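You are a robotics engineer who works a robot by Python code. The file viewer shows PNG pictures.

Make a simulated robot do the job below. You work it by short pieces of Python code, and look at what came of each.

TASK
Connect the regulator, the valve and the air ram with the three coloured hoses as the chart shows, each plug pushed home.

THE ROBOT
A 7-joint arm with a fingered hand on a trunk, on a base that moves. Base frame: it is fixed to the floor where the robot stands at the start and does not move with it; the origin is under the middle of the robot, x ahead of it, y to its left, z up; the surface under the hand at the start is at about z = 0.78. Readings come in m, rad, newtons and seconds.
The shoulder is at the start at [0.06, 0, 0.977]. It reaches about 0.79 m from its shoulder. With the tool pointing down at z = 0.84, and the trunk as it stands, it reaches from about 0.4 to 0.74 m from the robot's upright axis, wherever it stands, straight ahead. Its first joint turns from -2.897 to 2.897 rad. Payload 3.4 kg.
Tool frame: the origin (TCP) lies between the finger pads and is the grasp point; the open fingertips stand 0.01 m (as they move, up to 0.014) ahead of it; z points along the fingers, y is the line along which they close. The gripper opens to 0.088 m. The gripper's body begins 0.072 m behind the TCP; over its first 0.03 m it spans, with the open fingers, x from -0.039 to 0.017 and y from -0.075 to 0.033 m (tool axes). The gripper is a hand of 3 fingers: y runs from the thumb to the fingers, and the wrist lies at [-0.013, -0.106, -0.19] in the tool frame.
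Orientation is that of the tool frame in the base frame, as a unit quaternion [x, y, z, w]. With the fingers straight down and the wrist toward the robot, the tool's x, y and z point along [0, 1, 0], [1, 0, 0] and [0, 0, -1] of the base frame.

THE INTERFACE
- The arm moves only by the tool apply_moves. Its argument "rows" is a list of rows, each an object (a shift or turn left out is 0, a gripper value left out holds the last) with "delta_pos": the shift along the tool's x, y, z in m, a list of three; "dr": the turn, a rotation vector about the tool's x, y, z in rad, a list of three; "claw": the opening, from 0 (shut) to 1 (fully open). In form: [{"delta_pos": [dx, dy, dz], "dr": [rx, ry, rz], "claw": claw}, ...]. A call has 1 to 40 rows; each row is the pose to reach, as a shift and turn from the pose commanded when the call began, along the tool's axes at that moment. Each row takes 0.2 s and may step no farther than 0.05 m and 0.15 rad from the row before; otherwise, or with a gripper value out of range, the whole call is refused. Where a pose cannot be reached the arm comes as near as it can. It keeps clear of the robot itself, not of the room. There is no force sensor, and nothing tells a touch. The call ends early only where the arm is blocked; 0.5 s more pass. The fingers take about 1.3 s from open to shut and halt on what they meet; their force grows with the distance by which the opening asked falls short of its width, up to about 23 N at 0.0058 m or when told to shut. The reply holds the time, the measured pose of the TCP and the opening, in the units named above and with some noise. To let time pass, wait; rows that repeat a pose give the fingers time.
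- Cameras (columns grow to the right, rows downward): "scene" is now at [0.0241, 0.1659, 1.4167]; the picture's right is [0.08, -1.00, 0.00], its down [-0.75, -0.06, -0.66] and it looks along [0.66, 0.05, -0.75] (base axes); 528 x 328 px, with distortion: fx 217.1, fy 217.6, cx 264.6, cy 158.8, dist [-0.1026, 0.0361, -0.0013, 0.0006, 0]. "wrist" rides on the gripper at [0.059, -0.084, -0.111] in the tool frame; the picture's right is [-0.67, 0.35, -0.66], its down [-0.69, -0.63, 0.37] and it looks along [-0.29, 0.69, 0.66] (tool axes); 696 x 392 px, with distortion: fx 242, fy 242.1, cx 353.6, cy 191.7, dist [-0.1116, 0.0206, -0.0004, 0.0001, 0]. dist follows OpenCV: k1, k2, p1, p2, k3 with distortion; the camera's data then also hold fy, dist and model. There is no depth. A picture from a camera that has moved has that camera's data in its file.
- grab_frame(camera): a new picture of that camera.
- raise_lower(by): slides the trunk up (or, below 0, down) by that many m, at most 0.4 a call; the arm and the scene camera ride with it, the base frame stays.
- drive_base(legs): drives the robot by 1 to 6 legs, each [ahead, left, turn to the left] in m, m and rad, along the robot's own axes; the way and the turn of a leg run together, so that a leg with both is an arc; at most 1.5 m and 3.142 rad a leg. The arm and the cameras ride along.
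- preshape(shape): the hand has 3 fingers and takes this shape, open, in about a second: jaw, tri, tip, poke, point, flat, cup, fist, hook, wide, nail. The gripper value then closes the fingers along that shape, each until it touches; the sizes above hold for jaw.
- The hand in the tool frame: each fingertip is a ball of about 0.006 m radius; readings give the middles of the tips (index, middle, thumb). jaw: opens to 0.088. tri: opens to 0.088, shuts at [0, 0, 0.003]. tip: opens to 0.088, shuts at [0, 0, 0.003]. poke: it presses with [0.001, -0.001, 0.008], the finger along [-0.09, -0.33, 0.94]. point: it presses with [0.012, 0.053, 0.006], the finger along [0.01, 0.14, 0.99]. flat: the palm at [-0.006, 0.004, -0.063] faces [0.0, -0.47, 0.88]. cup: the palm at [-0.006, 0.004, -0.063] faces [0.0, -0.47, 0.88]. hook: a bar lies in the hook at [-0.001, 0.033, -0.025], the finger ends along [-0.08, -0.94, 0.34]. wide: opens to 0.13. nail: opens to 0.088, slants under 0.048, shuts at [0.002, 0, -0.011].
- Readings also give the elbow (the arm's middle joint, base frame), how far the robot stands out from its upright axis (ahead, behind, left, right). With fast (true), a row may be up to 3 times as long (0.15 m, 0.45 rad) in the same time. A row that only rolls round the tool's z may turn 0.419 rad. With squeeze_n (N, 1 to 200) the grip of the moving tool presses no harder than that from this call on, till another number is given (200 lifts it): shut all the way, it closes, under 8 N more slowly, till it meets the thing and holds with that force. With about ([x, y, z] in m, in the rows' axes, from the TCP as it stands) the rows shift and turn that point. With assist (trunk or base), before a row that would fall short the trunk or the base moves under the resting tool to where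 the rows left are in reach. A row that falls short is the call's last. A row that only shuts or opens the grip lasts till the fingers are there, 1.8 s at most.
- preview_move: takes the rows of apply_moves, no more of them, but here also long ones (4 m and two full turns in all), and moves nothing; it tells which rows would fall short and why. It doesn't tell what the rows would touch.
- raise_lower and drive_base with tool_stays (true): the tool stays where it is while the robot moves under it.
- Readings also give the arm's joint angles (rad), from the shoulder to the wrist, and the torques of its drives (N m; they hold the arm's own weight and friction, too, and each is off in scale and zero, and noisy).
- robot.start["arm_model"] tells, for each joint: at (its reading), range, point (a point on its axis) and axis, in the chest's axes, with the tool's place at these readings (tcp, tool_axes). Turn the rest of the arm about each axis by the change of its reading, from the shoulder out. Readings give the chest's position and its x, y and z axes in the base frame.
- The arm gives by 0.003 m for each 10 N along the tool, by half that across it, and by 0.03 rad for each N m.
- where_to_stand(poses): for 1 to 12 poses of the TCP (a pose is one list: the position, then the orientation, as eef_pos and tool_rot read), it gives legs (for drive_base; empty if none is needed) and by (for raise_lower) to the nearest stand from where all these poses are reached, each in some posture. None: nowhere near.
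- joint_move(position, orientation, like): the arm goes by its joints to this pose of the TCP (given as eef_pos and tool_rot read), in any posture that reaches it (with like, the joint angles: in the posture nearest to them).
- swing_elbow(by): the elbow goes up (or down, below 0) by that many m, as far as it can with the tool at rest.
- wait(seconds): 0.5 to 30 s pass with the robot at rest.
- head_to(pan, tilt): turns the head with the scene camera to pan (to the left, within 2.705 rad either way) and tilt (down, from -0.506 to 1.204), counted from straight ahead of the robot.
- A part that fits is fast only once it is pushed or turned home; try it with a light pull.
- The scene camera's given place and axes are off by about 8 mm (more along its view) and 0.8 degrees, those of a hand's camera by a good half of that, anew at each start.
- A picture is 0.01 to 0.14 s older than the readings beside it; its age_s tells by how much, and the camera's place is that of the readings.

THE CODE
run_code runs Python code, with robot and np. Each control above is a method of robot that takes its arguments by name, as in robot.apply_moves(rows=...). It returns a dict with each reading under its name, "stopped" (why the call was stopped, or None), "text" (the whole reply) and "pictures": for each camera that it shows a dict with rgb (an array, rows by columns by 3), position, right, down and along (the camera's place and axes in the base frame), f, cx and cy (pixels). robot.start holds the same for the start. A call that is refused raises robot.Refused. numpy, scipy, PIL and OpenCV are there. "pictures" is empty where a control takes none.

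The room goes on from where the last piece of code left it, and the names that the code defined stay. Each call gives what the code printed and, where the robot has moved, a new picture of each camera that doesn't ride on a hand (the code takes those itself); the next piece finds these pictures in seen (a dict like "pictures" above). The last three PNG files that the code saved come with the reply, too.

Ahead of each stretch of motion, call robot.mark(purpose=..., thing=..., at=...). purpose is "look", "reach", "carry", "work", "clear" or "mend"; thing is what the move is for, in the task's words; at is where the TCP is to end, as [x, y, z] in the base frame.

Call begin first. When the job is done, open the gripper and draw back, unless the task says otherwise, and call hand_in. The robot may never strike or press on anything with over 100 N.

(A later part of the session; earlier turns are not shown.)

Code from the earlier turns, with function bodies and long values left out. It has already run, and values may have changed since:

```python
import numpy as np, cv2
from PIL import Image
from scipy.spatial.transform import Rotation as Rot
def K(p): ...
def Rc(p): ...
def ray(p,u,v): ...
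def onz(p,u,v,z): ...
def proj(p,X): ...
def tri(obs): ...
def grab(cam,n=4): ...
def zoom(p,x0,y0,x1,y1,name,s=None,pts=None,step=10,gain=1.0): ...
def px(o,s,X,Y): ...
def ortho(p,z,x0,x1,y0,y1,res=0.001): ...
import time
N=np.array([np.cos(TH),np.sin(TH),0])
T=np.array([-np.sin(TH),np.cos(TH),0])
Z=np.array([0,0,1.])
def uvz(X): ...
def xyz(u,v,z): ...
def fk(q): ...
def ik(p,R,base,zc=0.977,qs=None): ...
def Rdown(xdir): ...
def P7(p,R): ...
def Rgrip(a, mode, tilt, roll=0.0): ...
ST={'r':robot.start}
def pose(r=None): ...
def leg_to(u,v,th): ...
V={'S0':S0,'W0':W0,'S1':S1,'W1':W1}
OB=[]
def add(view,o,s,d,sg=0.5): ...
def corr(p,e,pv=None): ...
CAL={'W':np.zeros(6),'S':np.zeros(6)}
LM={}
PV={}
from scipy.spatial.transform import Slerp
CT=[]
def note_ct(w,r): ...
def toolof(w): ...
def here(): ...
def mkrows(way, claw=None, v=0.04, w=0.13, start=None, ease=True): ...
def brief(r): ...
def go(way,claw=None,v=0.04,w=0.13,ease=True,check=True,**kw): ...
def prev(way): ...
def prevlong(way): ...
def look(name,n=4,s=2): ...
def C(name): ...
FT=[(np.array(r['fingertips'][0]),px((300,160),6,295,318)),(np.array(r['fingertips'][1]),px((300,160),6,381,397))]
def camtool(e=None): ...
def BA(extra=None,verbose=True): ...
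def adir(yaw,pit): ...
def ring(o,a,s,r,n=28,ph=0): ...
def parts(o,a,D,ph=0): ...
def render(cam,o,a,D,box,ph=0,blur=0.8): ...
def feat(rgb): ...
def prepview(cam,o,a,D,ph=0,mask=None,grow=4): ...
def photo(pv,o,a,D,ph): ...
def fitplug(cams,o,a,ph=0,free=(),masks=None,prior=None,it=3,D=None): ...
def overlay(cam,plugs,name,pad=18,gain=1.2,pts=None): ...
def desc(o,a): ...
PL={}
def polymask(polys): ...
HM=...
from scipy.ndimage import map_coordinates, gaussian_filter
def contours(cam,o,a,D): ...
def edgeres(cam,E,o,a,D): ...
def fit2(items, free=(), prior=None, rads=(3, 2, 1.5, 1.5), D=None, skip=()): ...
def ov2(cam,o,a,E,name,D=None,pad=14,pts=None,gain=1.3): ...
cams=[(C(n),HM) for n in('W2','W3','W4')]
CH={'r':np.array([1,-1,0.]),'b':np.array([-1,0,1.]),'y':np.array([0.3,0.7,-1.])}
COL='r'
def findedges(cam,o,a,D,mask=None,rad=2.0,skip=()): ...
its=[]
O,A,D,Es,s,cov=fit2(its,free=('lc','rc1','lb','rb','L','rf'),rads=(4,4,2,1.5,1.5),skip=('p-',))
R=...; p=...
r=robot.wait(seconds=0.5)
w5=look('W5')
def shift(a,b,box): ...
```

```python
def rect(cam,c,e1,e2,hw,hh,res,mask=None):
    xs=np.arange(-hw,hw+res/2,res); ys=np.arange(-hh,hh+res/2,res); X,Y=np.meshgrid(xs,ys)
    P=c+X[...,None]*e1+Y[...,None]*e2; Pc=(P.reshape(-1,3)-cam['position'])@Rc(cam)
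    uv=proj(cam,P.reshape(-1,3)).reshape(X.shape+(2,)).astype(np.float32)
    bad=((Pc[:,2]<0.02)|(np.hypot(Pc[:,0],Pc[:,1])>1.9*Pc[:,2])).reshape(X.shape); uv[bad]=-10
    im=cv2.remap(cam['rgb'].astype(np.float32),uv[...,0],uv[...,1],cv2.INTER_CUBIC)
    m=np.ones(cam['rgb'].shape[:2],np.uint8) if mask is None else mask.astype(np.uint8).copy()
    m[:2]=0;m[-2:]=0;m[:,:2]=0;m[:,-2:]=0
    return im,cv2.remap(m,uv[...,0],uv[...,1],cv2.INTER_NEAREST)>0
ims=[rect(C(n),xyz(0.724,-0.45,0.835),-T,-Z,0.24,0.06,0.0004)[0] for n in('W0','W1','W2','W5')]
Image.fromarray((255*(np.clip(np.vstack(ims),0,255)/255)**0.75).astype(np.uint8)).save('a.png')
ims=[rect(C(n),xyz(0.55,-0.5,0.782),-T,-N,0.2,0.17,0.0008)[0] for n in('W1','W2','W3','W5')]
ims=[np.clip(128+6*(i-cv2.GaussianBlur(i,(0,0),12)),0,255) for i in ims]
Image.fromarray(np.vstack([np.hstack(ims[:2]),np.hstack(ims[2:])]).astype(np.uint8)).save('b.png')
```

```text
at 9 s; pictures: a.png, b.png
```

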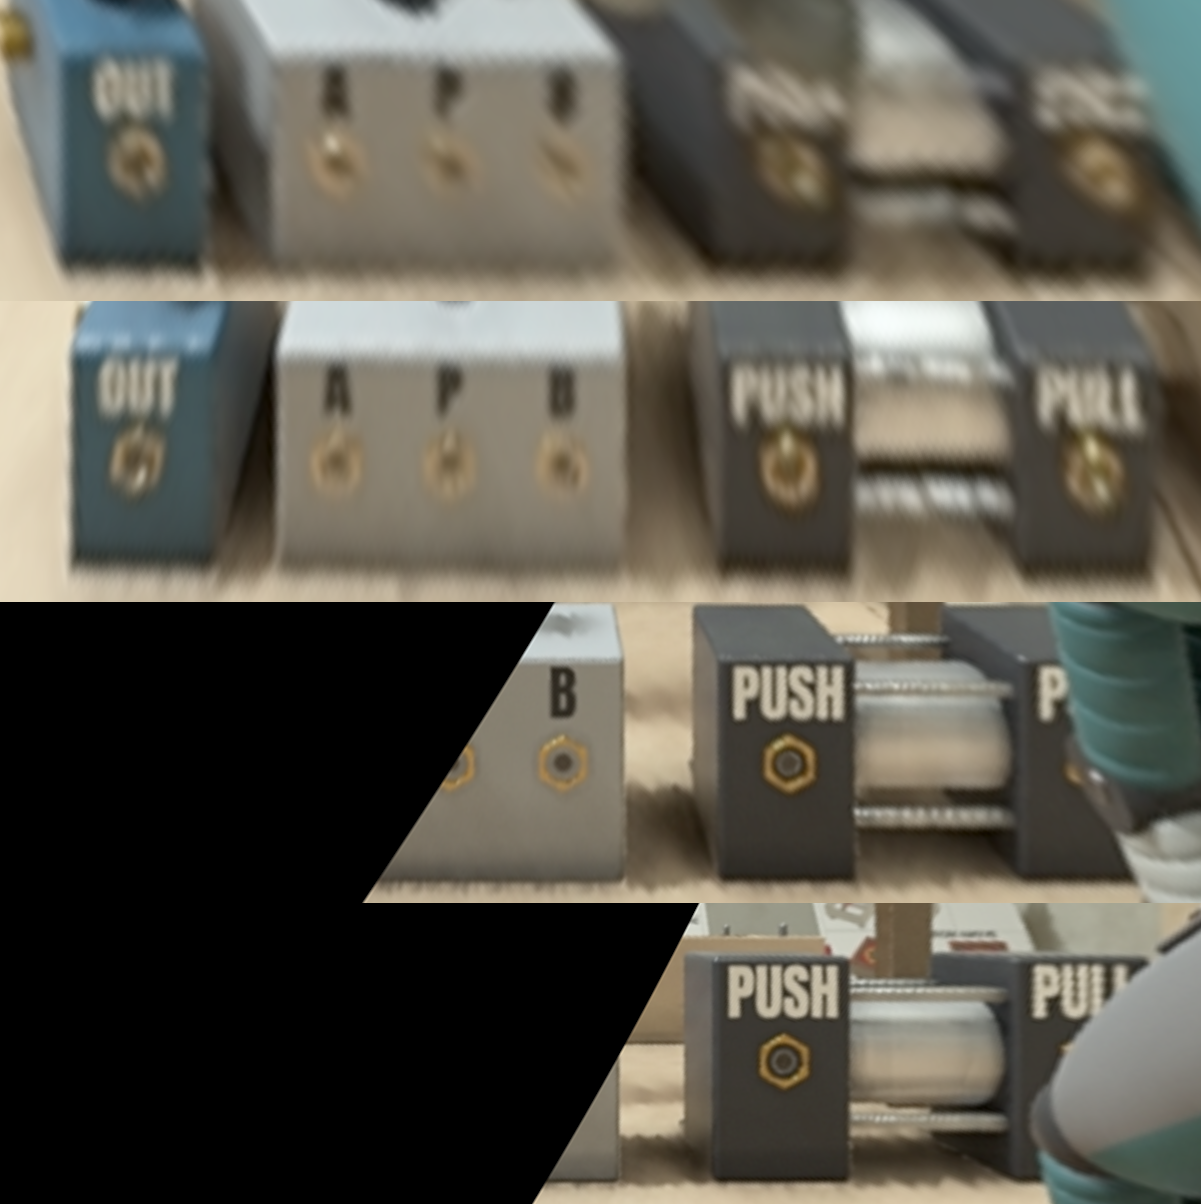

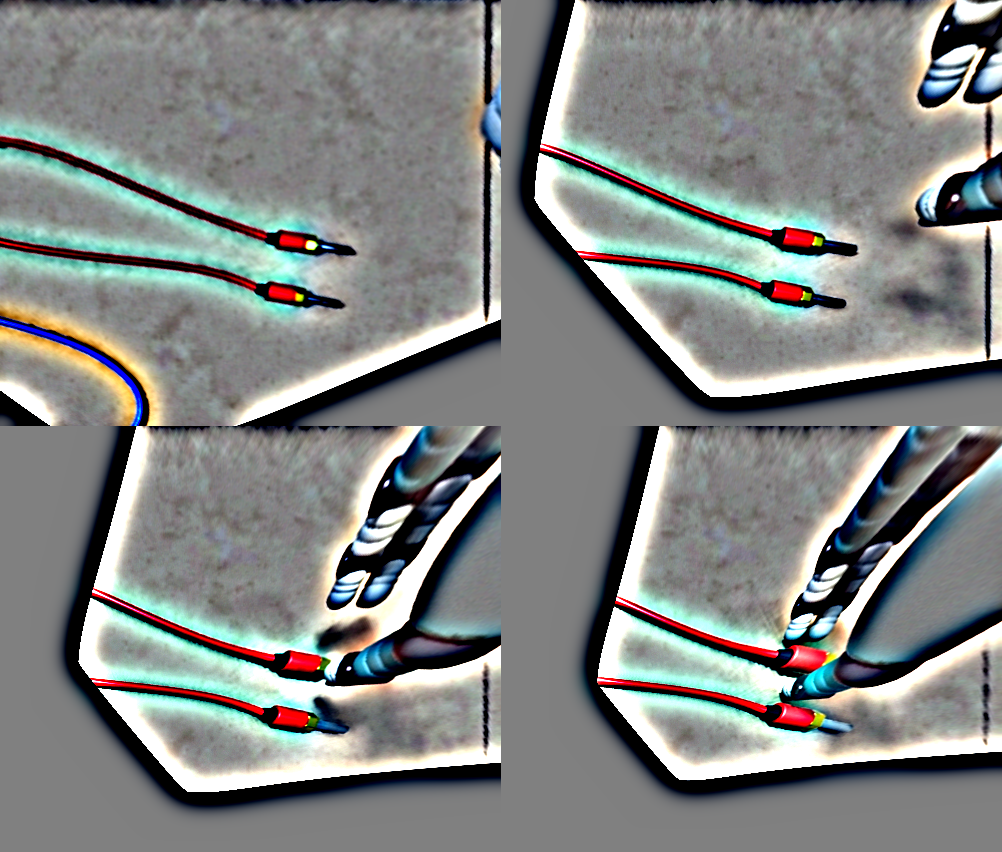

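```python
def fproj(p,t,R,X):
    Xc=(X-t)@R; x=Xc[:,0]/Xc[:,2]; y=Xc[:,1]/Xc[:,2]; k1,k2,p1,p2,k3=p['dist']; r2=x*x+y*y; d=1+k1*r2+k2*r2*r2
    return np.c_[p['f']*(x*d+2*p1*x*y+p2*(r2+2*x*x))+p['cx'],p['fy']*(y*d+p1*(r2+2*y*y)+2*p2*x*y)+p['cy']]
def proj(p,X): return fproj(p,np.array(p['position'],float),Rc(p),np.atleast_2d(np.array(X,float))).squeeze()
HMO=polymask([[(288,318),(300,298),(325,283),(365,250),(385,215),(355,200),(352,178),(385,158),(435,138),(480,145),(600,205),(696,165),(696,392),(545,392),(470,275),(400,310),(345,335),(300,345)]])
HMC=polymask([[(313,270),(318,250),(330,235),(333,215),(348,193),(380,160),(435,138),(480,145),(600,205),(696,165),(696,392),(545,392),(470,275),(400,310),(350,305),(312,283)]])
def vmask(n,table):
    w=V[n]; key='_mt' if table else '_mh'
    if key not in w:
        m=(HMO if n in('W0','W1') else HMC).copy()
        f=cv2.GaussianBlur(w['rgb'].astype(np.float32),(0,0),0.8); s=f.sum(-1)+1; rg=(f[...,0]-f[...,1])/s; gb=(f[...,1]-f[...,2])/s
        if table:
            g=f.mean(-1); hp=g-cv2.GaussianBlur(g,(0,0),4)
            bad=(rg>0.11)|(rg<0.0)|(gb>0.14)|(gb<0.01)|(g<90)|(np.abs(hp)>14)
            m&=~(cv2.dilate(bad.astype(np.uint8),np.ones((9,9),np.uint8))>0)
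        else:
            bad=(rg>0.2)|(gb<-0.2)|((gb>0.25)&(f[...,0]>170)&(f[...,1]>160))
            w['_hose']=bad
        w[key]=m
    return w[key]
FE={}  # name -> dict(plane,e1,e2,hw,hh,ref)
PLN={'zt':0.782,'uf':0.724,'sl':0.0}
def pxsize(cam,X,e1,e2):
    J=np.array([proj(cam,X+e*1e-3)-proj(cam,X) for e in(e1,e2)])/1e-3; sv=np.linalg.svd(J)[1]; return 1/sv[0],1/sv[1]
def patch(n,f,X,res,pad,sig):
    cam=C(n); im,m=rect(cam,X,f['e1'],f['e2'],round((f['hw']+pad)/res)*res,round((f['hh']+pad)/res)*res,res,vmask(n,f['plane']=='t'))
    g=im.mean(-1); mf=m.astype(np.float32)
    def gb(s): return cv2.GaussianBlur(g*mf,(0,0),s/res)/(cv2.GaussianBlur(mf,(0,0),s/res)+1e-6)
    return (gb(sig)-gb(0.005 if f['plane']=='t' else 0.008))*mf,m
def visible(n,f,X):
    cam=C(n); d=(X-cam['position'])@Rc(cam)
    if d[2]<0.03 or np.hypot(*d[:2])>1.7*d[2]: return None
    u,v=proj(cam,X)
    if not(0<u<696 and 0<v<392): return None
    im,m=rect(cam,X,f['e1'],f['e2'],f['hw'],f['hh'],0.002,vmask(n,f['plane']=='t'))
    if m.mean()<(0.85 if f['plane']=='t' else 0.97): return None
    return pxsize(cam,X,f['e1'],f['e2'])
def match(k,n,rng):
    f=FE[k]; X=LM[k]; a=visible(n,f,X)
    if a is None or a[1]>0.0045: return None
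    b=f['px']; res=0.0005 if f['plane']!='f' else 0.0003; worst=max(a[1],b[1])
    sa=np.sqrt(max(0.5*worst,0.0004)**2-min(0.45*a[1],0.45*worst)**2*0.8); sb=np.sqrt(max(0.5*worst,0.0004)**2-min(0.45*b[1],0.45*worst)**2*0.8)
    # the template is centred on the reference pixel
    o,d=ray(C(f['ref']),*f['uv']); nn=np.cross(f['e1'],f['e2']); Xr=o+d*((X-o)@nn)/(d@nn)
    tp,tm=patch(f['ref'],f,Xr,res,0,sb); im,m=patch(n,f,X,res,round(rng/res)*res,sa)
    cc=cv2.matchTemplate(im,tp,cv2.TM_CCOEFF_NORMED); j,i=np.unravel_index(np.argmax(cc),cc.shape)
    if min(i,j)<1 or j>cc.shape[0]-2 or i>cc.shape[1]-2 or cc[j,i]<(0.55 if f['plane']=='t' else 0.85): return None
    g=np.array([cc[j,i+1]-cc[j,i-1],cc[j+1,i]-cc[j-1,i]])/2; hxy=(cc[j+1,i+1]+cc[j-1,i-1]-cc[j+1,i-1]-cc[j-1,i+1])/4
    H=np.array([[cc[j,i+1]+cc[j,i-1]-2*cc[j,i],hxy],[hxy,cc[j+1,i]+cc[j-1,i]-2*cc[j,i]]]); dd=-np.linalg.solve(H,g)
    if np.abs(dd).max()>1.5: return None
    off=(np.array([i,j])+dd-(np.array(cc.shape[::-1])-1)/2)*res
    uv=proj(C(n),X+f['e1']*off[0]+f['e2']*off[1]); return uv,float(cc[j,i])
def seed(n):
    cand=[]
    for u in np.arange(0.385,0.71,0.035):
        for v in np.arange(-0.66,0.3,0.035): cand.append(('t%.3f_%.3f'%(u,v),xyz(u,v,PLN['zt']),dict(plane='t',e1=-T,e2=-N,hw=0.016,hh=0.016)))
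    for k,hw in (('OUT',0.018),('A',0.009),('P',0.009),('B',0.009),('PUSH',0.012),('PULL',0.012)):
        for j,dv in enumerate([0] if k[:2]!='PU' else [0.011,-0.011]):
            cand.append(('L%s%d'%(k,j),LM[k]+Z*0.0275+T*dv,dict(plane='f',e1=-T,e2=-Z,hw=hw,hh=0.012)))
    for k,X,f in cand:
        X=LM.get(k,X); a=visible(n,f,X)
        if a is None or a[1]>0.003: continue
        if k in FE and np.sqrt(a[0]*a[1])>0.7*np.sqrt(np.prod(FE[k]['px'])): continue
        if k in FE:
            m=match(k,n,0.004)
            if m is None: continue
            uv=m[0]
        else: uv=proj(C(n),X); LM[k]=X
        FE[k]=dict(f,ref=n,uv=uv,px=a)
AOB={}
def track(n,rng=0.006):
    cnt=0
    for k,f in FE.items():
        if f['ref']==n: AOB[(n,k)]=(*f['uv'],0.2); continue
        m=match(k,n,rng); AOB.pop((n,k),None)
        if m is not None: AOB[(n,k)]=(*m[0],0.2 if f['plane']=='f' else 0.2+(1-m[1])*0.8); cnt+=1
    return cnt
PORTV={'OUT':0,'A':-0.08,'P':-0.125,'B':-0.17,'PUSH':-0.26,'PULL':-0.38}
def BA(show=(),iters=6,quiet=False,only=None):
    ob=[o for o in OB if o[1][:2] not in('r1','r2','y1','y2','b1','b2')]+[(n,k,*x) for (n,k),x in AOB.items()]
    cnt={}
    for o in ob: cnt[o[1]]=cnt.get(o[1],0)+1
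    names=sorted(k for k in cnt if cnt[k]>1); ni={k:i for i,k in enumerate(names)}; ob=[o for o in ob if o[1] in ni]
    views=sorted({o[0] for o in ob}); nv=len(views)
    X=np.array([LM[k] if k in LM else tri([(C(o[0]),o[2],o[3]) for o in ob if o[1]==k])[0] for k in names])
    b0=15+6*nv; x=np.r_[CAL['W'],CAL['S'],PLN['zt'],PLN['uf'],PLN['sl'],np.concatenate([PV.get(v,np.zeros(6)) for v in views]),X.ravel()]
    dat={v:(np.array([ni[o[1]] for o in ob if o[0]==v]),np.array([o[2:5] for o in ob if o[0]==v]),Rc(V[v])) for v in views}
    FX=np.array([f[0] for f in FT]); FU=np.array([f[1] for f in FT])
    def pr(v,e,pv,Xs):
        R=dat[v][2]; t=V[v]['position']+R@e[:3]+pv[:3]; return fproj(V[v],t,Rot.from_rotvec(pv[3:]).as_matrix()@R@Rot.from_rotvec(e[3:]).as_matrix(),Xs)
    for it in range(iters):
        H=np.zeros((len(x),)*2); g=np.zeros(len(x)); X=x[b0:].reshape(-1,3); det={}
        def acc(ix,J,r): H[np.ix_(ix,ix)]+=J.T@J; g[ix]+=J.T@r
        def lin(ix,c,t,s): ix=np.array(ix); c=np.array(c,float); acc(ix,c[None]/s,np.array([(c@x[ix]-t)/s]))
        for i,s in enumerate([.003]*3+[.005]*3+[.006]*3+[.009]*3): lin([i],[1],0,s)
        lin([14],[1],0,0.02)
        for j,v in enumerate(views):
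            o=0 if v[0]=='W' else 6; ip=15+6*j; k=V[v].get('loose',2 if v in('S0','W0') else 1)
            for i in range(6): lin([ip+i],[1],0,(0.0008*k if i<3 else (0.0035 if v[0]=='W' else 0.002)))
            idx,uv,_=dat[v]; c=np.r_[x[o:o+6],x[ip:ip+6]]; f0=pr(v,c[:6],c[6:],X[idx]); e=f0-uv[:,:2]; det[v]=e
            Jc=np.stack([(pr(v,(c+h)[:6],(c+h)[6:],X[idx])-f0)/1e-6 for h in np.eye(12)*1e-6],-1); Jx=np.stack([(pr(v,c[:6],c[6:],X[idx]+h)-f0)/1e-6 for h in np.eye(3)*1e-6],-1)
            for m in range(len(idx)):
                z=np.linalg.norm(e[m])/uv[m,2]; wt=1/np.sqrt(1+(z/(2 if it>1 else 8))**2)/uv[m,2]
                acc(np.r_[o:o+6,ip:ip+6,b0+3*idx[m]:b0+3*idx[m]+3],np.c_[Jc[m],Jx[m]]*wt,e[m]*wt)
        ff=lambda e:(proj(camtool(e),FX)-FU).ravel()/1.0; f0=ff(x[:6]); acc(np.arange(6),np.array([(ff(x[:6]+h)-f0)/1e-6 for h in np.eye(6)*1e-6]).T,f0)
        for k,i in ni.items():
            ix=list(range(b0+3*i,b0+3*i+3))
            if k[0]=='t': lin([ix[2],12],[1,-1],0,0.0001)
            if k[0]=='L': lin(ix+[13,14],[*N,-1,-(X[i]@T+0.45)],0,0.0002)
            if k in PORTV:
                lin(ix+[13,14],[*N,-1,-(X[i]@T+0.45)],-0.0005,0.0004)
                if k!='P':
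                    jx=list(range(b0+3*ni['P'],b0+3*ni['P']+3)); lin(ix+jx,[*T,*-T],PORTV[k]-PORTV['P'],0.0003); lin([ix[2],jx[2]],[1,-1],0,0.0002)
        x=x-np.linalg.solve(H+np.eye(len(x))*1e-3,g)
    cov=np.linalg.inv(H+np.eye(len(x))*1e-3); sd=np.sqrt(np.diag(cov))
    CAL['W']=x[:6].copy();CAL['S']=x[6:12].copy();PLN.update(zt=x[12],uf=x[13],sl=x[14]);PV.update({v:x[15+6*j:21+6*j].copy() for j,v in enumerate(views)});LM.update(zip(names,x[b0:].reshape(-1,3)))
    if not quiet:
        print('W',(x[:6]*1000).round(1),(sd[:6]*1000).round(1),'planes',x[12:15],sd[12:15],'fing',f0.round(1))
        for v in views:
            if only is None or v in only: print(v,len(det[v]),'med %.2f'%np.median(np.linalg.norm(det[v],axis=1)),(PV[v]*1000).round(1))
        for k in show: print(k,uvz(LM[k]))
for k in [k for k in LM if k[0] in 'tL']: del LM[k]
add('W5',(310,0),7,{'PUSH':(804,461)},0.3)
t0=time.time()
for n in('W3','W2','W5','W1'): seed(n)
for rng in (0.007,0.003):
    print([track(n,rng) for n in('W0','W1','W2','W3','W5')],len(FE)); BA(show=list(PORTV))
print(time.time()-t0)
```

```text
[46, 28, 17, 0, 13] 93
W [ 0.  -1.6  2.5 -4.2  6.8  2.9] [0.6 0.7 2.2 2.8 2.2 3. ] planes [0.7816 0.7237 0.0048] [0.0015 0.0014 0.0045] fing [-0.2  0.3  0.2 -0.5]
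S0 12 med 0.26 [ 0.1 -0.6  0.1 -0.4 -0.2 -0.5]
S1 12 med 0.23 [-0.1  0.1  0.1  0.3  0.   0.8]
W0 58 med 0.14 [-0.6 -0.7  0.3 -1.3  2.  -0.7]
W1 75 med 0.05 [ 0.2  0.2 -0.1 -0.9 -1.  -0.7]
W2 36 med 0.05 [-0.1  0.3  0.2  1.9 -1.8  1. ]
W3 22 med 0.04 [ 0.2  0.6  0.   0.1 -0.1 -1. ]
W5 14 med 0.08 [-0.2 -0.9 -0.2 -0.7 -1.1 -1.6]
OUT [ 0.7239 -0.2639  0.8316]
A [ 0.7237 -0.3439  0.8316]
P [ 0.7235 -0.3889  0.8316]
B [ 0.7233 -0.4339  0.8316]
PUSH [ 0.7228 -0.5239  0.8316]
PULL [ 0.7222 -0.6439  0.8316]
[46, 29, 18, 0, 13] 93
W [-0.  -1.6  2.6 -4.4  6.9  2.8] [0.6 0.7 2.2 2.8 2.2 3. ] planes [0.7815 0.7236 0.0042] [0.0015 0.0014 0.0045] fing [-0.2  0.3  0.2 -0.5]
S0 12 med 0.27 [ 0.1 -0.6  0.1 -0.4 -0.2 -0.5]
S1 12 med 0.23 [-0.1  0.1  0.1  0.3  0.   0.8]
W0 58 med 0.13 [-0.6 -0.7  0.2 -1.3  2.  -0.6]
W1 76 med 0.05 [ 0.3  0.3 -0.1 -1.  -1.  -0.6]
W2 37 med 0.04 [-0.1  0.3  0.1  1.9 -1.9  1. ]
W3 23 med 0.04 [ 0.2  0.6  0.   0.2 -0.1 -1.1]
W5 14 med 0.07 [-0.2 -0.9 -0.2 -0.8 -1.  -1.8]
OUT [ 0.7238 -0.264   0.8315]
A [ 0.7236 -0.344   0.8316]
P [ 0.7234 -0.389   0.8316]
B [ 0.7232 -0.434   0.8316]
PUSH [ 0.7228 -0.524   0.8316]
PULL [ 0.7222 -0.644   0.8315]
3.8794188499450684
at 9 s; pictures: none, as the robot has not moved
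```

```python
cams=[(C(n),HM) for n in('W2','W3','W5')]
its=[]
for j,k in enumerate(('r1','r2')):
    o_,a_=PL[k][:2]; a_=a_*[1,1,0]; its.append((o_*[1,1,0]+Z*0.789,a_,cams))
O,A,D,Es,s,cov=fit2(its,free=('lc','rc1','lb','rb','L','rf'),rads=(3,3,2,1.5,1.5),skip=('p+',))
print({n:round(float(v)*1000,2) for n,v in D.items()},np.sqrt(np.diag(cov)).round(2),np.sqrt((s.fun**2).mean()))
for o_,a_ in zip(O,A): print(desc(o_,a_))
ov2(cams[2][0],O[0],A[0],Es[0][2],'a.png',D);ov2(cams[2][0],O[1],A[1],Es[1][2],'b.png',D);ov2(cams[0][0],O[1],A[1],Es[1][0],'c.png',D)
def truetool(n):
    c=C(n); ct=camtool(); R=Rc(c)@Rc(ct).T; return c['position']-R@ct['position'],R
p,R=truetool('W5'); print(R.T@(O[0]-p),R.T@A[0],[ (p+R@np.array(f))[2]-PLN['zt'] for f in ST['r']['fingertips']])
```

```text
{'lc': 8.28, 'rh': 3.1, 'rc1': 4.93, 'lb': 21.88, 'rb': 7.01, 'rf': 7.09, 'L': 58.2, 'rp': 3.3, 'rr': 7.2} [0.17 0.14 0.21 0.46 0.52 0.09 0.13 0.19 0.28 0.48 0.14 0.11 0.18 0.03
 0.57 0.21] 0.5835412917680656
o [ 0.5286 -0.5198  0.7908] yaw -98.5 pitch -2.6
o [ 0.4882 -0.5115  0.7908] yaw -100.6 pitch -2.6
a.png origin 311 205 scale 8
b.png origin 275 266 scale 8
c.png origin 178 249 scale 10
[ 0.0094 -0.0006 -0.0003] [-0.9522  0.0392  0.303 ] [np.float64(0.007473943974925401), np.float64(0.010569257354105521), np.float64(0.008223561543851399)]
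at 9 s; pictures: a.png, b.png, c.png
```

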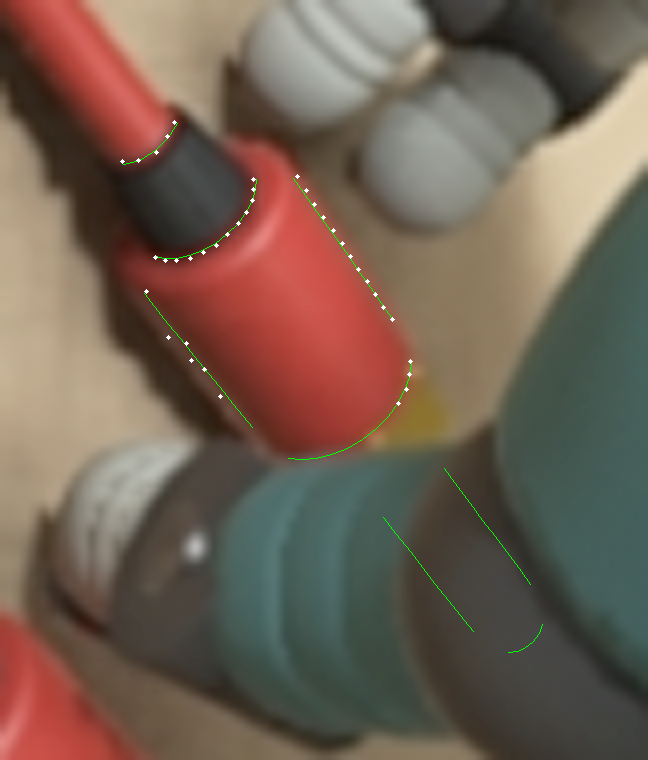

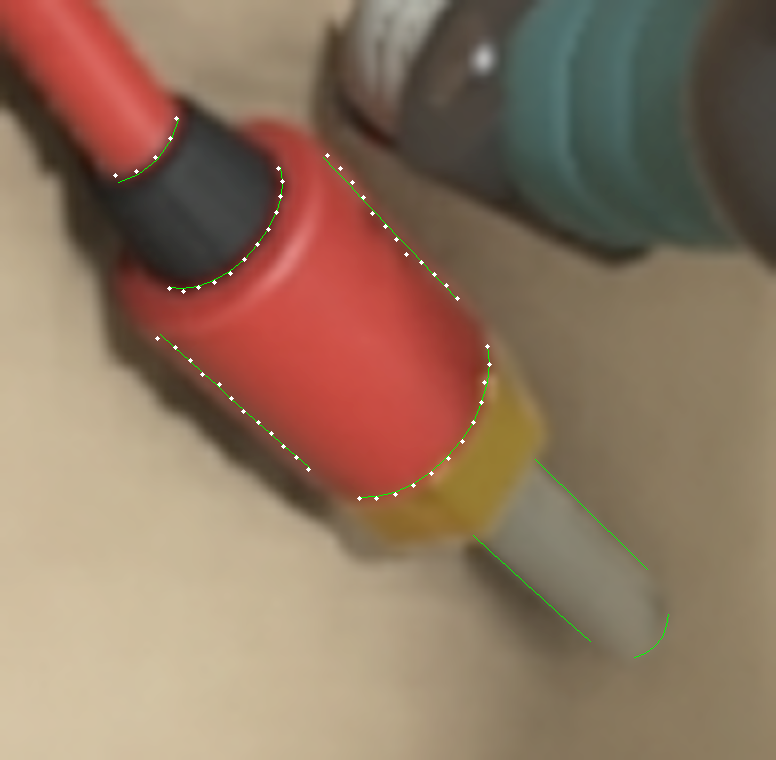

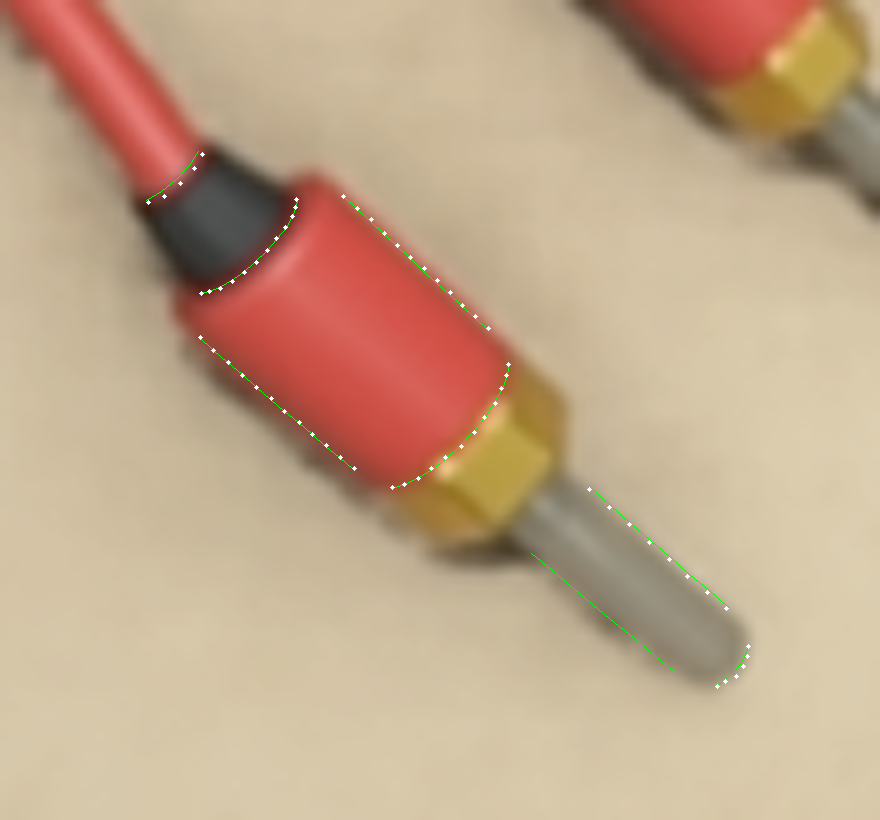

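```python
DM=dict(D); PL['r1']=(O[0],A[0]); PL['r2']=(O[1],A[1])
r=robot.apply_moves(rows=[{'claw':0.0}]); ST['r']=r; brief(r); print(r['fingertips'])
w=look('W6'); print(track('W6',0.004)); BA(only=['W6'])
zoom(w,300,185,400,300,'a.png',s=8,gain=1.3)
```

```text
t 10.8 stopped None gap 0.0099 q [0.061, 0.216, 0.215, 2.367, -1.611, 0.445, 1.723] tq [0.43, -7.51, 0.23, -3.46, 0.05, 0.17, 0.05]
[[0.0031, 0.0111, 0.0032], [-0.0096, 0.0102, 0.0015], [0.0, -0.0093, 0.0017]]
12
W [-0.  -1.5  2.8 -4.3  7.   2.9] [0.6 0.7 2.2 2.8 2.1 2.9] planes [0.7815 0.7238 0.0041] [0.0015 0.0013 0.0045] fing [-0.2  0.3  0.2 -0.4]
W6 12 med 0.03 [-0.1 -0.7 -0.1 -0.7 -0.7 -1.5]
a.png origin 300 185 scale 8
at 12 s; pictures: scene, a.png
```

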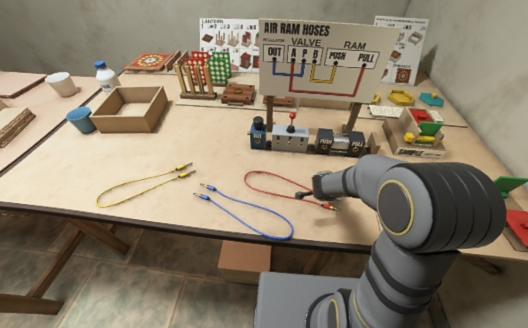

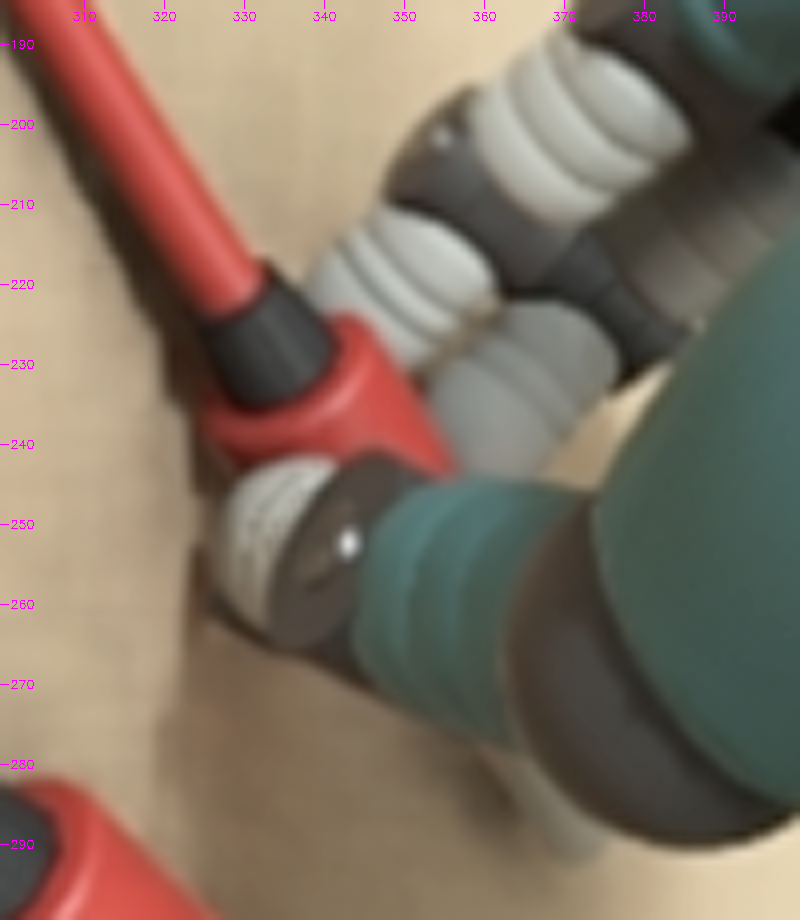

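```python
w=look('W6',10)
HG=polymask([[(326,250),(330,242),(337,240),(347,239.5),(352,243),(373,245),(380,230),(400,200),(696,150),(696,392),(550,392),(400,292),(388,292),(378,290),(371,285.5),(364,279),(345,271),(326,263)]])
o0,a0=PL['r1']
def pri(o,a): return np.array([(o[2]-o0[2])/0.0007])
O,A,D,Es,s,cov=fit2([(o0,a0,[(C('W6'),HG)])],prior=pri,rads=(3,2,1.5),skip=('p+','p-','tip','bf'))
print(desc(O[0],A[0]),np.sqrt(np.diag(cov)))
ov2(C('W6'),O[0],A[0],Es[0][0],'a.png')
zoom(w,352,268,392,302,'b.png',s=24,gain=1.0,step=5)
p,R=truetool('W6'); print(R.T@(O[0]-p),R.T@A[0])
```

```text
o [ 0.5288 -0.5194  0.7909] yaw -100.5 pitch -3.2 [0.7626 0.5495 0.6855 2.0381 1.4552]
a.png origin 311 205 scale 8
b.png origin 352 268 scale 24
[ 0.0097 -0.0006 -0.0001] [-0.9498  0.0048  0.3129]
at 12 s; pictures: a.png, b.png
```

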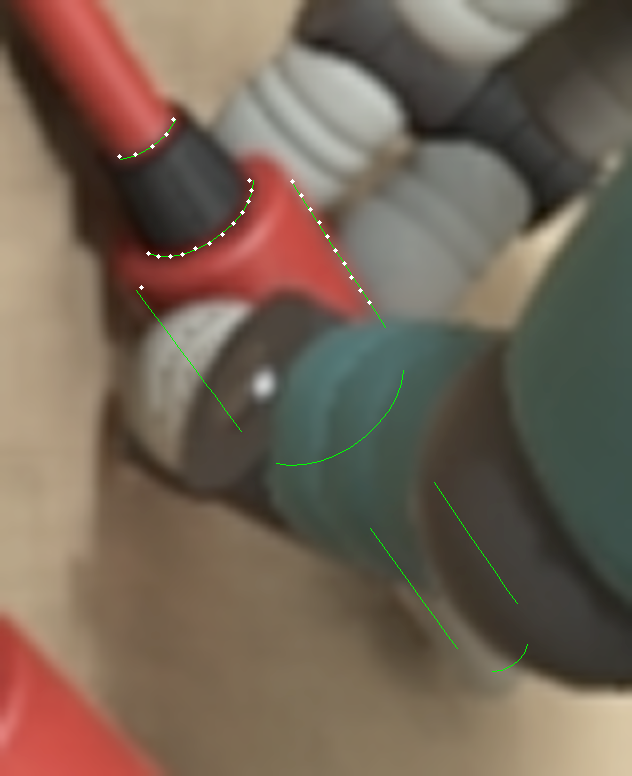

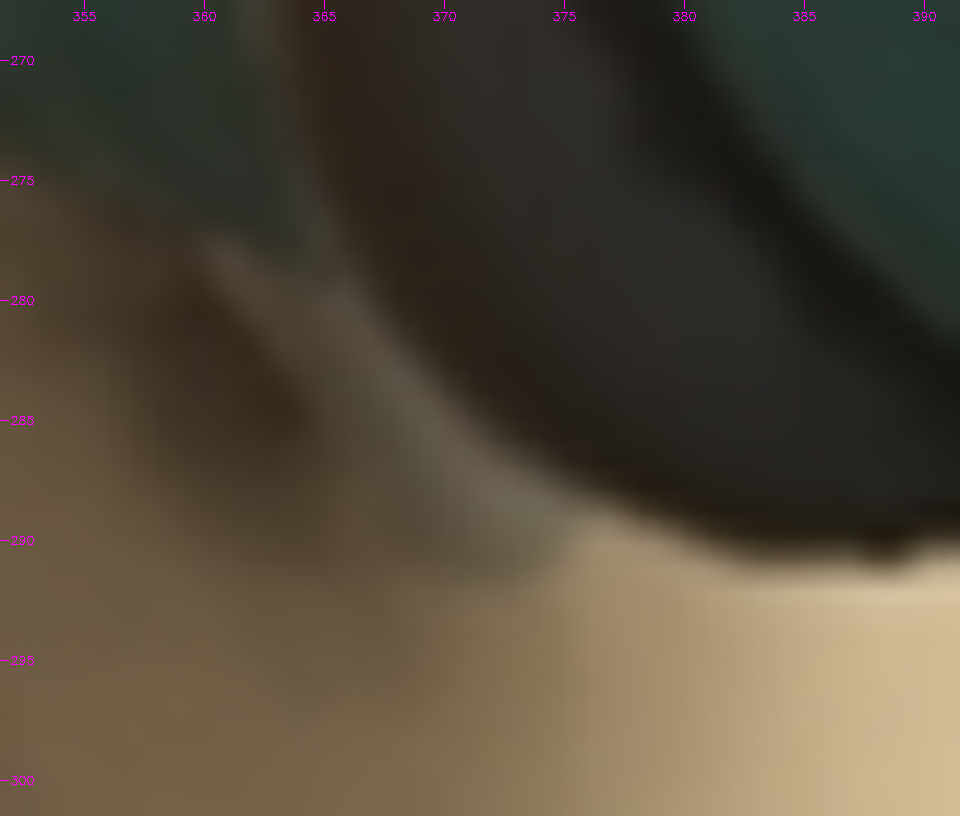

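```python
_fe=findedges
def findedges(cam,o,a,D,mask=None,rad=2.0,skip=()):
    E=_fe(cam,o,a,D,mask,rad,skip); cs=contours(cam,o,a,D)
    for k,p in cam.get('man',[]):
        uv=proj(cam,cs[k]); i=np.argmin(np.linalg.norm(uv-p,axis=1)); tg=np.gradient(uv,axis=0)[i]; n=np.array([-tg[1],tg[0]]); E.append((k,i,np.array(p,float),n/np.linalg.norm(n)*2))
    return E
c6=C('W6'); c6['man']=[('p+',(360,278.5)),('p+',(364,284)),('p+',(368.3,289.8)),('tip',(372,291.7)),('tip',(374.8,290.3))]
O,A,D,Es,s,cov=fit2([(o0,a0,[(c6,HG)])],prior=pri,rads=(3,2,1.5),skip=('p+','p-','tip','bf'))
print(desc(O[0],A[0]),np.sqrt(np.diag(cov)))
ov2(c6,O[0],A[0],Es[0][0],'a.png')
p,R=truetool('W6'); oh,ahh=R.T@(O[0]-p),R.T@A[0]; print(oh,ahh,oh+ahh*DM['L'])
def NF(): 
    n=N-T*PLN['sl']; return n/np.linalg.norm(n)
def align(R0,ah,target):
    a=R0@ah; ax=np.cross(a,target); s=np.linalg.norm(ax); return Rot.from_rotvec(ax/max(s,1e-9)*np.arctan2(s,a@target)).as_matrix()@R0
def inspose(port,gap,oh,ah,R0=None):
    R=align(Rgrip(N,-1,18) if R0 is None else R0,ah,NF()); return LM[port]-NF()*gap-R@(oh+ah*DM['L']),R
pi_,Ri=inspose('A',0.045,oh,ahh); print(uvz(pi_))
p0,R0=here()
Rm=Slerp([0,1],Rot.from_matrix([R0,Ri]))
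way=[(p0+Z*0.03,R0),((p0+pi_)/2*[1,1,0]+Z*0.855-N*0.01,Rm(0.5).as_matrix()),(pi_,Ri)]
prev(way)
```

```text
o [ 0.5285 -0.5192  0.7913] yaw -102.8 pitch -2.8 [0.8574 0.533  0.7797 0.3562 0.2769]
a.png origin 311 205 scale 8
[ 0.0097 -0.0009 -0.0005] [-0.9511 -0.0355  0.3069] [-0.0456 -0.003   0.0173]
[ 0.63   -0.3422  0.834 ]
every row is in reach
fingertips at the last pose, as now bent (base frame): [[0.707, -0.044, 0.83], [0.719, -0.039, 0.835], [0.72, -0.061, 0.832]]
at 12 s; pictures: scene, a.png
```

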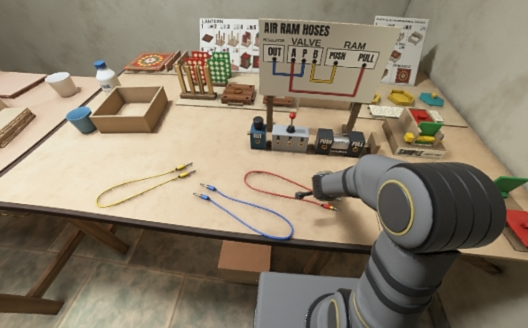

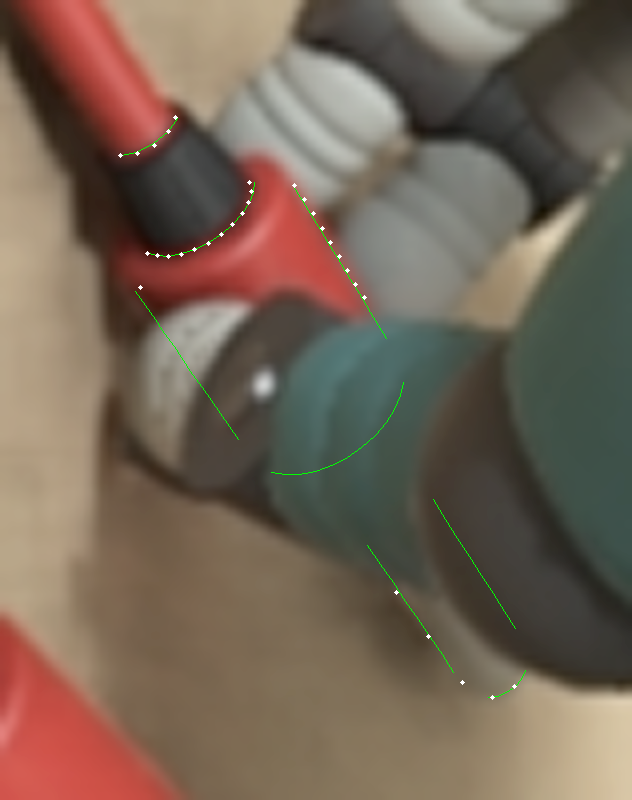

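```python
robot.mark(purpose='carry',thing='red hose plug to valve port A',at=list(map(float,pi_)))
r=go(way,v=0.03,w=0.12); print(r['fingertips'])
w=look('W7',8)
zoom(w,0,0,696,392,'a.png',s=2,step=50)
zoom(w,310,200,420,330,'b.png',s=7,gain=1.3)
```

```text
t 15.6 stopped None gap 0.0 q [0.675, 1.002, 1.194, 1.63, -0.464, 0.637, -1.292] tq [-0.1, -10.59, 4.88, -2.99, 0.41, -0.21, 0.08]
16 rows; at [ 0.6298 -0.3421  0.833 ] err mm [-0.2  0.1 -1. ] deg [ 0.18  0.1  -0.08]
[[0.0045, -0.0001, 0.002], [-0.0086, 0.0046, 0.0026], [-0.0016, 0.003, -0.0002]]
a.png origin 0 0 scale 2
b.png origin 310 200 scale 7
at 16 s; pictures: scene, a.png, b.png
```

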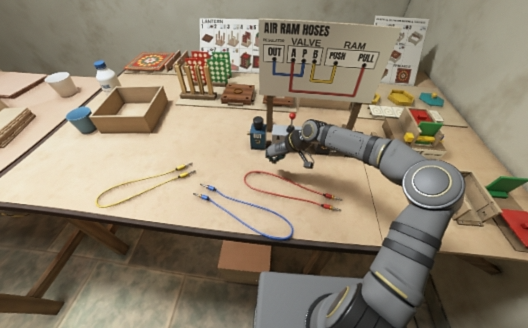

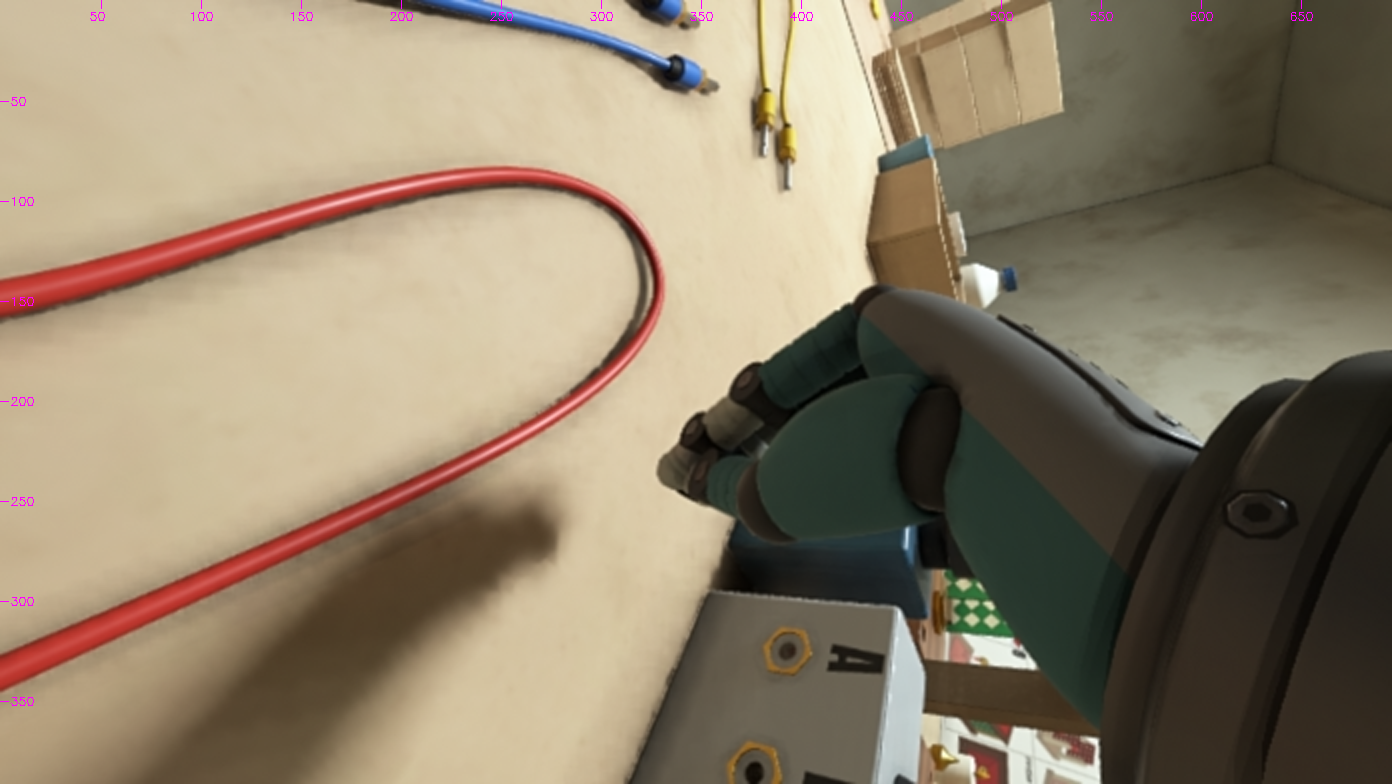

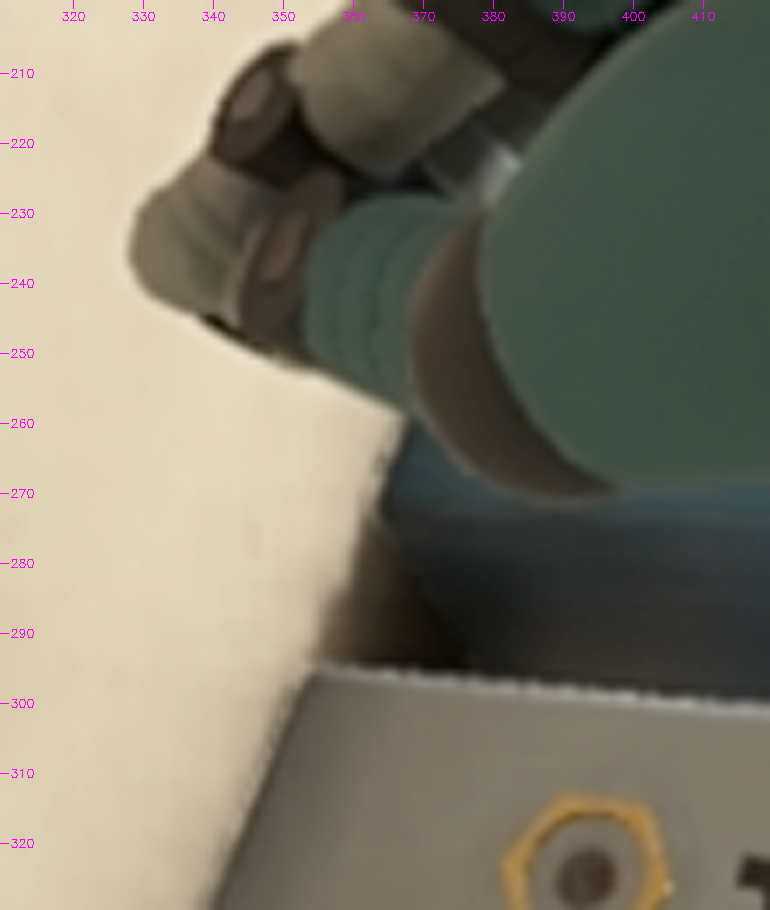

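```python
for n in('W2','W3','W4','W5','W6','W7'): print(n,V[n]['r']['fingertips'],V[n]['r']['finger_gap'])
ct=camtool()
def onx(u,v,x):
    o,d=ray(ct,u,v); return o+d*(x-o[0])/d[0]
print('index closed',[onx(*p,0.007) for p in[(435,155),(375,196),(349,216),(336,235)]])
print('index W6',[onx(*p,0.005) for p in[(378,188),(357,208),(345,225)]])
print('index W2',[onx(*p,0.006) for p in[(384,176),(362,197),(348.7,212.5)]])
print('thumb W6',[onx(*p,0.0) for p in[(385,268),(347,256),(337,253)]])
zoom(V['W0'],345,155,405,215,'a.png',s=14,gain=1.2,pts=proj(ct,robot.start['fingertips'][:2]))
zoom(V['W3'],330,185,395,245,'b.png',s=14,gain=1.2,pts=proj(ct,V['W3']['r']['fingertips'][:2]))
zoom(V['W7'],315,200,380,260,'c.png',s=14,gain=1.4,pts=proj(ct,V['W7']['r']['fingertips']))
```

```text
W2 [[0.0052, 0.0202, 0.0036], [-0.009, 0.0213, 0.0034], [0.0003, -0.0215, 0.0033]] 0.0294
W3 [[0.0048, 0.0211, 0.0029], [-0.009, 0.0213, 0.0034], [0.0003, -0.0215, 0.0033]] 0.0294
W4 [[0.0048, 0.0211, 0.0029], [-0.009, 0.0213, 0.0034], [0.0003, -0.0215, 0.0033]] 0.0294
W5 [[0.0048, 0.0211, 0.0029], [-0.009, 0.0213, 0.0034], [0.0003, -0.0215, 0.0033]] 0.0294
W6 [[0.0031, 0.0111, 0.0032], [-0.0096, 0.0102, 0.0015], [0.0, -0.0093, 0.0017]] 0.0099
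W7 [[0.0045, -0.0001, 0.002], [-0.0086, 0.0046, 0.0026], [-0.0016, 0.003, -0.0002]] 0.0
index closed [array([ 0.007 ,  0.0333, -0.0621]), array([ 0.007 ,  0.0216, -0.0221]), array([ 0.007 ,  0.0127, -0.003 ]), array([ 0.007 , -0.0018,  0.001 ])]
index W6 [array([ 0.005 ,  0.0338, -0.0182]), array([ 0.005 ,  0.0215, -0.0041]), array([0.005 , 0.008 , 0.0003])]
index W2 [array([ 0.006 ,  0.044 , -0.0208]), array([ 0.006 ,  0.0307, -0.0055]), array([0.006 , 0.0189, 0.0018])]
thumb W6 [array([ 0.    , -0.028 , -0.0414]), array([ 0.    , -0.0143, -0.0089]), array([ 0.    , -0.0094,  0.0031])]
a.png origin 345 155 scale 14
b.png origin 330 185 scale 14
c.png origin 315 200 scale 14
at 16 s; pictures: a.png, b.png, c.png
```

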